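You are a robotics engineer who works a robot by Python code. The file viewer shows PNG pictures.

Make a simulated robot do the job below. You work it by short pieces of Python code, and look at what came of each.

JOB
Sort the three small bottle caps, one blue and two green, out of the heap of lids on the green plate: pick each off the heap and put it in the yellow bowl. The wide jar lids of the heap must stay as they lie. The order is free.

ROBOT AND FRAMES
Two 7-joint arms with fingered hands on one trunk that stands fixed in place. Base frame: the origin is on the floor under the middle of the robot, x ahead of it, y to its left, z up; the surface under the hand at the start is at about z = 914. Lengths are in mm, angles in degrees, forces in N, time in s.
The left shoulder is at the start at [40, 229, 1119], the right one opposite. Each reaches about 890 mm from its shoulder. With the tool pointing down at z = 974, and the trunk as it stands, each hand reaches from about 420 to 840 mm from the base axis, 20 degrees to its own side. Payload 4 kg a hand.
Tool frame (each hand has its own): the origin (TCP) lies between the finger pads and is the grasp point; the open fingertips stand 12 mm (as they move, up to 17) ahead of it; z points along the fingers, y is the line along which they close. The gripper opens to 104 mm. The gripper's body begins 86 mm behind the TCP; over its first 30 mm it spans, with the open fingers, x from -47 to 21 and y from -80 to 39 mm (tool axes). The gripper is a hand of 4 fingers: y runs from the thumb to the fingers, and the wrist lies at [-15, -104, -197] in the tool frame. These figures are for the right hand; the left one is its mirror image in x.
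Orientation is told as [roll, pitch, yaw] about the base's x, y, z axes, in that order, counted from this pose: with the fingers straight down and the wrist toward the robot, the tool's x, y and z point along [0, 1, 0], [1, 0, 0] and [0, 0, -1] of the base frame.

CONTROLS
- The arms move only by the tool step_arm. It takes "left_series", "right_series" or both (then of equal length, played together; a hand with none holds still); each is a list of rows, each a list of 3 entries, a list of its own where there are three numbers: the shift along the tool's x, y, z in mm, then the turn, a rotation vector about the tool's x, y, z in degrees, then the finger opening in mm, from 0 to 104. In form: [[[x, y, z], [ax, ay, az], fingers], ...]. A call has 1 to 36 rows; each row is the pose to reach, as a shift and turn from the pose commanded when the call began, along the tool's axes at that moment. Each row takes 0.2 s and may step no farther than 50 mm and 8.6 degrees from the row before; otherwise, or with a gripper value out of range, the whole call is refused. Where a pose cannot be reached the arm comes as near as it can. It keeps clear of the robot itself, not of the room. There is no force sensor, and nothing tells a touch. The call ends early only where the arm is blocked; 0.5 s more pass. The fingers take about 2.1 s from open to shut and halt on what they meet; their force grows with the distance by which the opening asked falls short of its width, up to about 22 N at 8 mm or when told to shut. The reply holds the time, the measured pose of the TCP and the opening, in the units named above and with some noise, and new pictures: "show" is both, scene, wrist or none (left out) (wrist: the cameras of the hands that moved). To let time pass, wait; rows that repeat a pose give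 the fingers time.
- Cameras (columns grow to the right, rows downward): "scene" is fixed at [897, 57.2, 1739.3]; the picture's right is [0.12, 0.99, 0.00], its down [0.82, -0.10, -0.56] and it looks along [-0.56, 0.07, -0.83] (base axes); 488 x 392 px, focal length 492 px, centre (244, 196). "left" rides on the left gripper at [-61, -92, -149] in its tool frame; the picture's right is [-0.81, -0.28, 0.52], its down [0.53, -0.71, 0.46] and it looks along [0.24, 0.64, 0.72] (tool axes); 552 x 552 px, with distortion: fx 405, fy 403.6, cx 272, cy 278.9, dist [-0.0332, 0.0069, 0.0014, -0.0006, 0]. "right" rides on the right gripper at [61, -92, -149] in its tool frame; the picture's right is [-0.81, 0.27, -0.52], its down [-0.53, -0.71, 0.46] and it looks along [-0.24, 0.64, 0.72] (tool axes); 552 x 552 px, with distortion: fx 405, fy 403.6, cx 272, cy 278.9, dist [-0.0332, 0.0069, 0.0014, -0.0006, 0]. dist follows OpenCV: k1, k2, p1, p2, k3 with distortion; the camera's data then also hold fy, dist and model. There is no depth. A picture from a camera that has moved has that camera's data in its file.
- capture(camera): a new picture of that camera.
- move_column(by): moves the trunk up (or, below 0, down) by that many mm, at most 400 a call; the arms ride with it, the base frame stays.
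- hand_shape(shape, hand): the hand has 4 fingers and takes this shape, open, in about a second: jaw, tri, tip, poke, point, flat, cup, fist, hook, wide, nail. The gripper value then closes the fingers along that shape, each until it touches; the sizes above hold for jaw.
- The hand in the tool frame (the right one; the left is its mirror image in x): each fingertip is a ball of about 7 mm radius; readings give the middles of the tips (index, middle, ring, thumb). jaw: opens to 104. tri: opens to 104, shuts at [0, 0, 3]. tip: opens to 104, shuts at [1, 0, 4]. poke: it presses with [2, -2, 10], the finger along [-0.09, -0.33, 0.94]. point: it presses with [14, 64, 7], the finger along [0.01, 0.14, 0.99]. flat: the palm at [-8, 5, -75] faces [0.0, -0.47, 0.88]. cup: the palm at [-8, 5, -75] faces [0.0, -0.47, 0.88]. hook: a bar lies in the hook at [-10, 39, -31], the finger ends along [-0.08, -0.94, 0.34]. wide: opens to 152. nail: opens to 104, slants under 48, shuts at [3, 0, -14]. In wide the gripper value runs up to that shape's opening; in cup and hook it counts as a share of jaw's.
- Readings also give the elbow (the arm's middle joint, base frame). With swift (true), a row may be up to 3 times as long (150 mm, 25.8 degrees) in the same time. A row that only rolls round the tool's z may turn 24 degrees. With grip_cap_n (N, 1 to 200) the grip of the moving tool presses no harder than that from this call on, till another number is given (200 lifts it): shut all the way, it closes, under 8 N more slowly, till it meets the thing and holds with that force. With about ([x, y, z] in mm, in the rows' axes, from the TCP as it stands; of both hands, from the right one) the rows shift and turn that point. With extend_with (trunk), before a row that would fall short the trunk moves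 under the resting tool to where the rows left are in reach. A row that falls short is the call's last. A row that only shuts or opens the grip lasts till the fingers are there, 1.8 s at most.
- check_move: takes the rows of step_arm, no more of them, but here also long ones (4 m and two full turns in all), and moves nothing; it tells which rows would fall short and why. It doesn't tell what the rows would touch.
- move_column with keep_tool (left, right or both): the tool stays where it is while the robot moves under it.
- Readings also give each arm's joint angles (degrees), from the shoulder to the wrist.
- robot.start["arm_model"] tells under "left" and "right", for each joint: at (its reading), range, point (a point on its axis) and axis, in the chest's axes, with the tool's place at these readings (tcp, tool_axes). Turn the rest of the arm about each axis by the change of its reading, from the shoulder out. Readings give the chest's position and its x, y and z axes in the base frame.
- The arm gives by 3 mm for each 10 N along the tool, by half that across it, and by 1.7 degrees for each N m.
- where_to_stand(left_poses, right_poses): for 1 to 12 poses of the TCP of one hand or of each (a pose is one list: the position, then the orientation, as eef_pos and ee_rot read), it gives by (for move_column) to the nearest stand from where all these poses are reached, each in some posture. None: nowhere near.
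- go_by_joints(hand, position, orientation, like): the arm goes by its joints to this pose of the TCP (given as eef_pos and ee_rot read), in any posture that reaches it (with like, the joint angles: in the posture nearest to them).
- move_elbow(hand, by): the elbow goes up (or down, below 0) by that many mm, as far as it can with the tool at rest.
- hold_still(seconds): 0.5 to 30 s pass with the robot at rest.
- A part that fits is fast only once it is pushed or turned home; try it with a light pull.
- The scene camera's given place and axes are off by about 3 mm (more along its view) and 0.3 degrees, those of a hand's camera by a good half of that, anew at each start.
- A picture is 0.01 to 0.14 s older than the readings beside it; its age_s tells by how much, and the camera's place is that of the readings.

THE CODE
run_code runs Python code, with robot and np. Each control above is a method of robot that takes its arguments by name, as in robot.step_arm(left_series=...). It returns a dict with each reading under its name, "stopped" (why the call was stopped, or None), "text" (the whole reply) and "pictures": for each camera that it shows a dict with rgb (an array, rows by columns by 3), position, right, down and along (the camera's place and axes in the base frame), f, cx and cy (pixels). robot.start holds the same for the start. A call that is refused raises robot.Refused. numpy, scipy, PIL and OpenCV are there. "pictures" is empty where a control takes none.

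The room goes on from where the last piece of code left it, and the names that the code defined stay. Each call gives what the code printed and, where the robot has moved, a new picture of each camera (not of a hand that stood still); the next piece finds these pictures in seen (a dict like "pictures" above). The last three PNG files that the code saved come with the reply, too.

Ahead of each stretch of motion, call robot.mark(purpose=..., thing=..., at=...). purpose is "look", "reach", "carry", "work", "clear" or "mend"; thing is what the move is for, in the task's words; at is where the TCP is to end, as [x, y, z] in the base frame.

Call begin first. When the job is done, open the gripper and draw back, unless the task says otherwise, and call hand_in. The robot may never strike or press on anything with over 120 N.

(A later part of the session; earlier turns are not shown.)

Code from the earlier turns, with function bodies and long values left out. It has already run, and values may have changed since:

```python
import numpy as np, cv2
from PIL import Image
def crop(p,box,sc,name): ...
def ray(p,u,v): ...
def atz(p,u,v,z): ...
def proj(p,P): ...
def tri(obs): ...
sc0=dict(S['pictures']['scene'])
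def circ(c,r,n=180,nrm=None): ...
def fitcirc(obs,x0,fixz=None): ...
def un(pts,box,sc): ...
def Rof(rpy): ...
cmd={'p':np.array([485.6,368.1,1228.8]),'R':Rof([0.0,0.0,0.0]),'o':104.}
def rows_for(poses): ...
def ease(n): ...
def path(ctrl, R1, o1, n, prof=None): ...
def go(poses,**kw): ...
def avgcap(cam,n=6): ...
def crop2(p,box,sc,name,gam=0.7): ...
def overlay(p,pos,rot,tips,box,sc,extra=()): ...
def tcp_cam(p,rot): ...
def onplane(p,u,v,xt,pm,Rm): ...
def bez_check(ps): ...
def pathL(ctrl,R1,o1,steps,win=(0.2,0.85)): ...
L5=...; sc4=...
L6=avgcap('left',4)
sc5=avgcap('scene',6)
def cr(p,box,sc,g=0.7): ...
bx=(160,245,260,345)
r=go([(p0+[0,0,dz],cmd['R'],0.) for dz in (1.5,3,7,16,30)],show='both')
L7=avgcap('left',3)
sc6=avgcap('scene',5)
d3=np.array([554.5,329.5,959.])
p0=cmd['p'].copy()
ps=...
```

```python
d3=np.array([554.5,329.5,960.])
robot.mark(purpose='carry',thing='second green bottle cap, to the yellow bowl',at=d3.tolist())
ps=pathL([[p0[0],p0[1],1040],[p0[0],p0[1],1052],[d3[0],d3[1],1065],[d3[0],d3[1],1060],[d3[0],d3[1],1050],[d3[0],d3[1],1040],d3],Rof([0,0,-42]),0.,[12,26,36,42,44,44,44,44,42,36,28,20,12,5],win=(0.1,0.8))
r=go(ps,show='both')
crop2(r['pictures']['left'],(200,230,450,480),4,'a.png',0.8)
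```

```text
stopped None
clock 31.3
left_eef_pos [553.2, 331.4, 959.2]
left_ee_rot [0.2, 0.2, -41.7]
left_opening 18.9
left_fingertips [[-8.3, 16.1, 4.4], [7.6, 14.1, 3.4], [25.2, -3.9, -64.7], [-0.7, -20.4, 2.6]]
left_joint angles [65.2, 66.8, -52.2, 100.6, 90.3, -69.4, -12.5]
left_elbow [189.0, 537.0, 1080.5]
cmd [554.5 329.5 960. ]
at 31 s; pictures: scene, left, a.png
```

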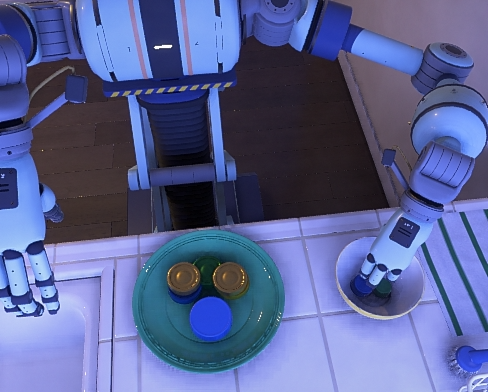

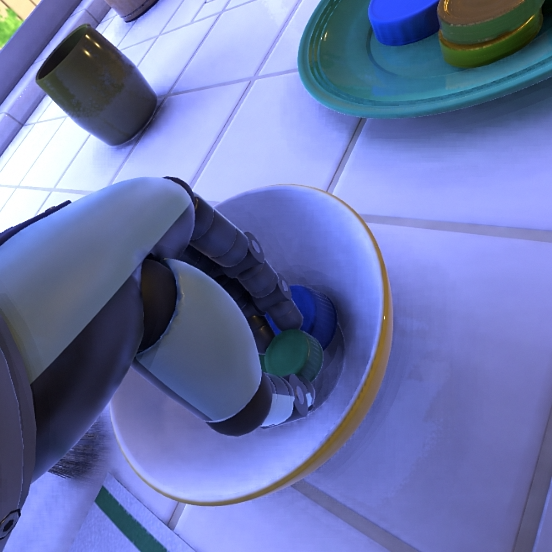

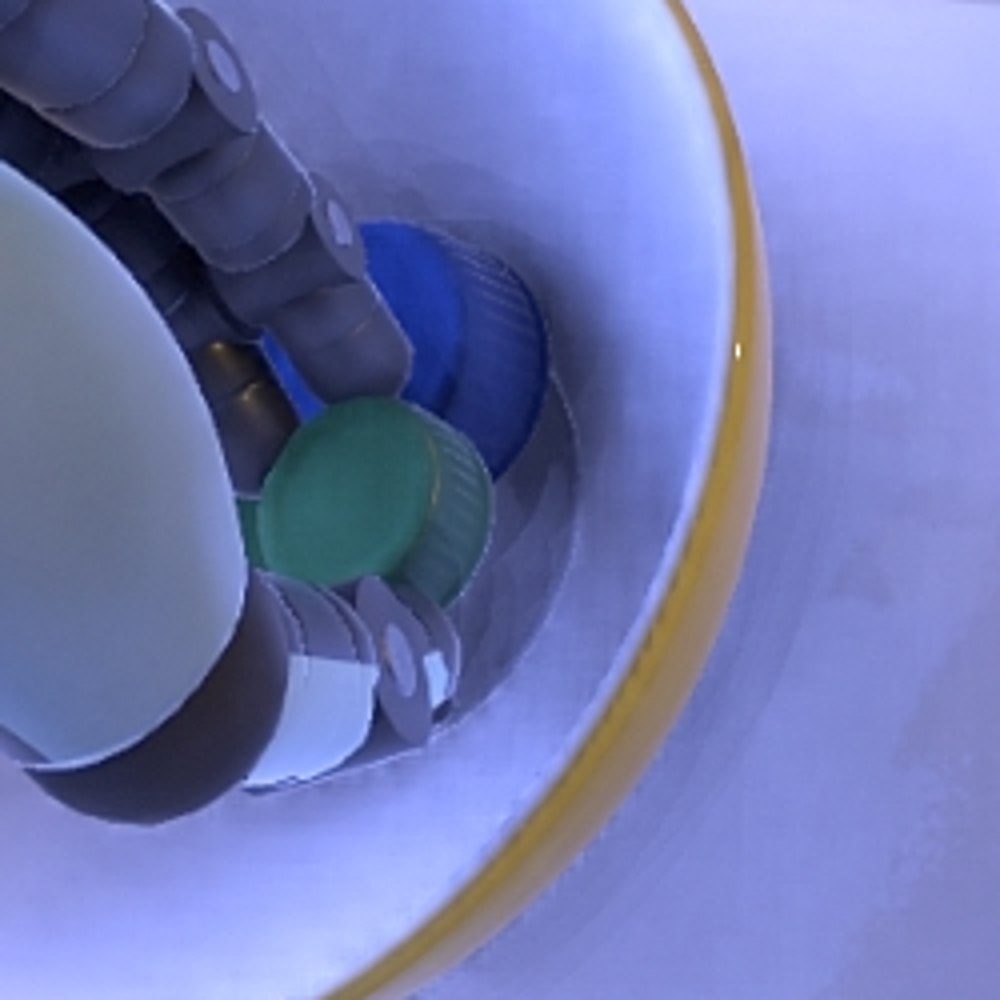

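```python
pe=np.array([505.,365.,1130.])
robot.mark(purpose='clear',thing='second green bottle cap, let go in the yellow bowl',at=pe.tolist())
r=go([(cmd['p'],cmd['R'],34.)])
p0=cmd['p'].copy()
ps=pathL([[p0[0],p0[1],1040],[p0[0],p0[1],1090],pe],Rof([0,0,-30]),90.,[10,22,32,36,36,30,18,8],win=(0.3,1.0))
bez_check(ps)
r=go(ps,show='both')
sc7=avgcap('scene',6)
Image.fromarray(np.hstack([cr(sc0,bx,6),cr(sc7,bx,6)])).save('a.png')
b2=(325,225,435,330)
Image.fromarray(np.hstack([cr(sc0,b2,6,1),cr(sc7,b2,6,1)])).save('b.png')
```

```text
stopped None
clock 32.9
left_eef_pos [553.0, 331.4, 959.5]
left_ee_rot [0.1, 0.2, -41.7]
left_opening 33.3
left_fingertips [[-8.7, 24.0, 3.5], [9.0, 23.8, 4.2], [24.9, -6.8, -56.2], [-0.3, -24.9, 3.0]]
left_joint angles [65.2, 66.8, -52.2, 100.6, 90.4, -69.5, -12.4]
left_elbow [189.0, 537.0, 1080.5]
cmd [554.5 329.5 960. ]
[[554.0, 330.0, 970.0], [554.0, 330.0, 992.0], [553.0, 330.0, 1024.0], [549.0, 334.0, 1059.0], [537.0, 342.0, 1091.0], [522.0, 353.0, 1114.0], [510.0, 361.0, 1125.0], [505.0, 365.0, 1130.0]]
[10. 22. 32. 36. 36. 30. 18.  8.]
stopped None
clock 35.0
left_eef_pos [504.0, 368.6, 1130.4]
left_ee_rot [0.2, 0.3, -30.1]
left_opening 72.5
left_fingertips [[-8.7, 42.7, 5.0], [9.5, 42.9, 4.0], [24.9, -6.8, -56.2], [0.3, -43.5, 2.3]]
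left_joint angles [83.0, 69.3, -44.3, 102.0, 93.7, -91.4, 2.7]
left_elbow [184.8, 544.0, 1131.2]
cmd [ 505.  365. 1130.]
at 35 s; pictures: scene, left, a.png, b.png
```

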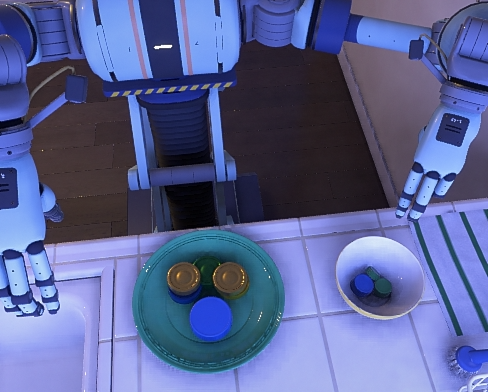

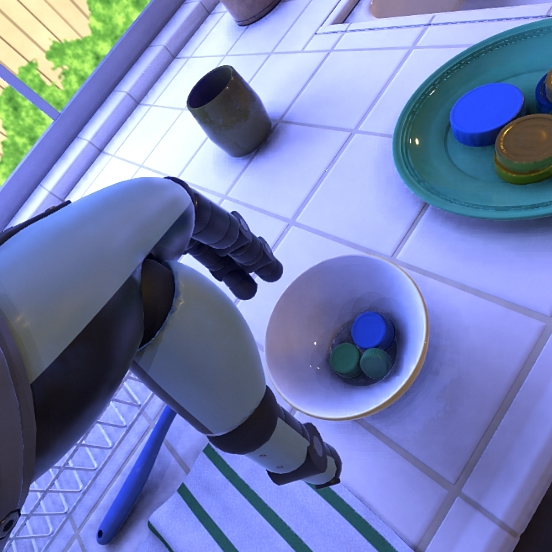

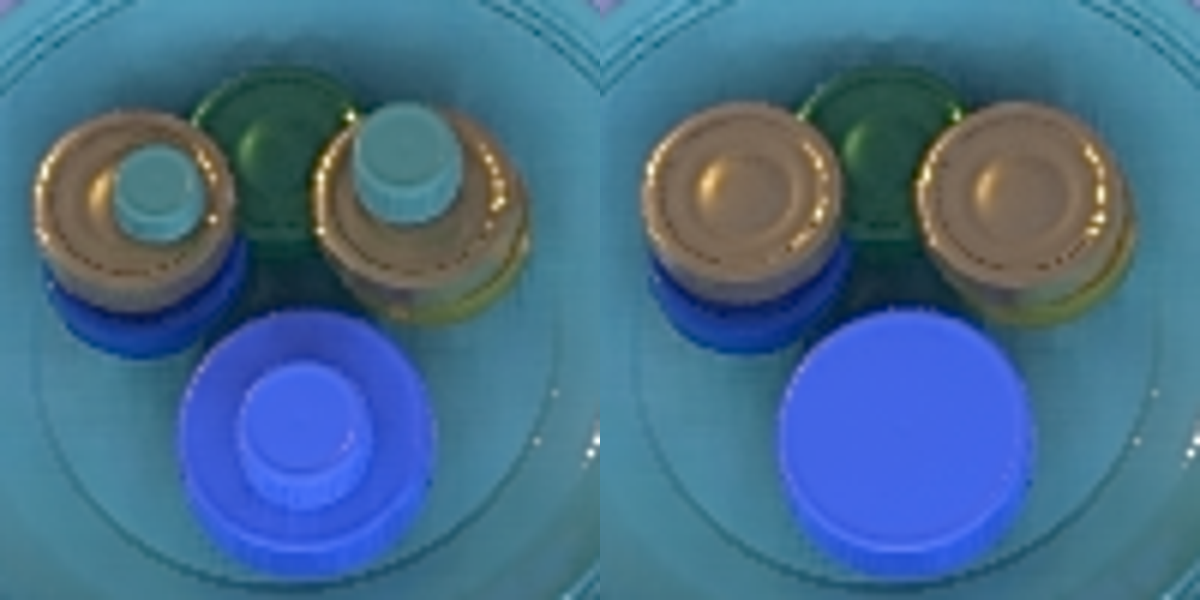

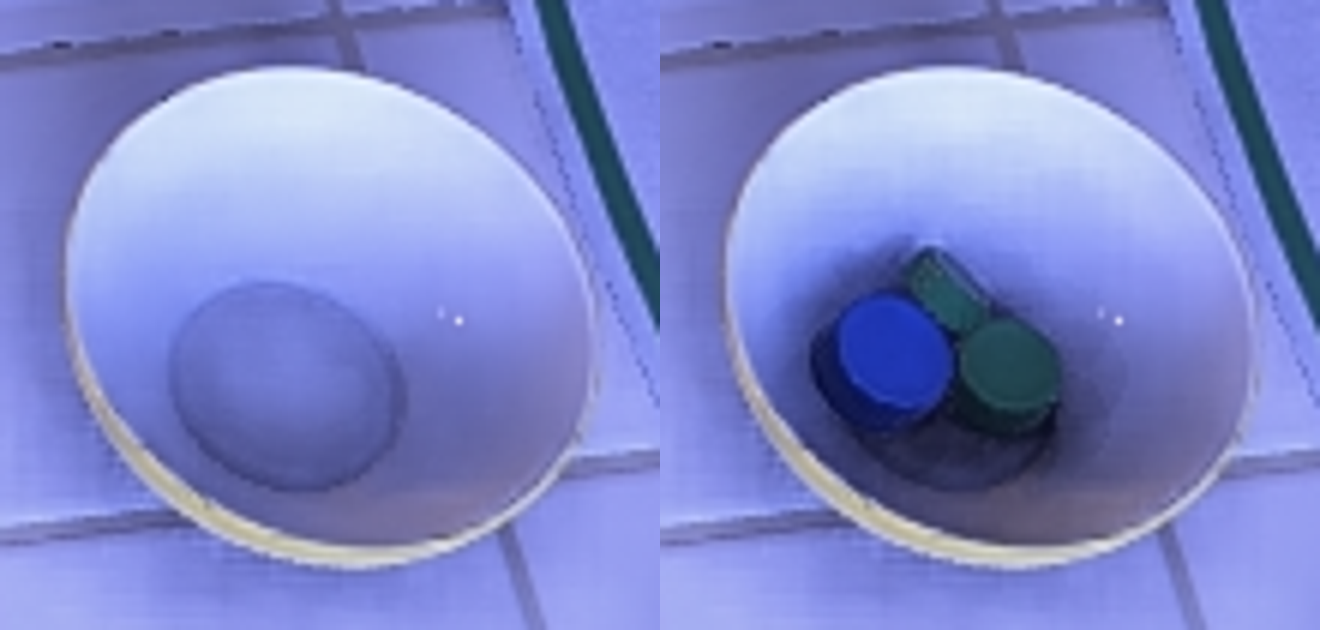

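Request:
hand_in()

```text
Handed in.
```

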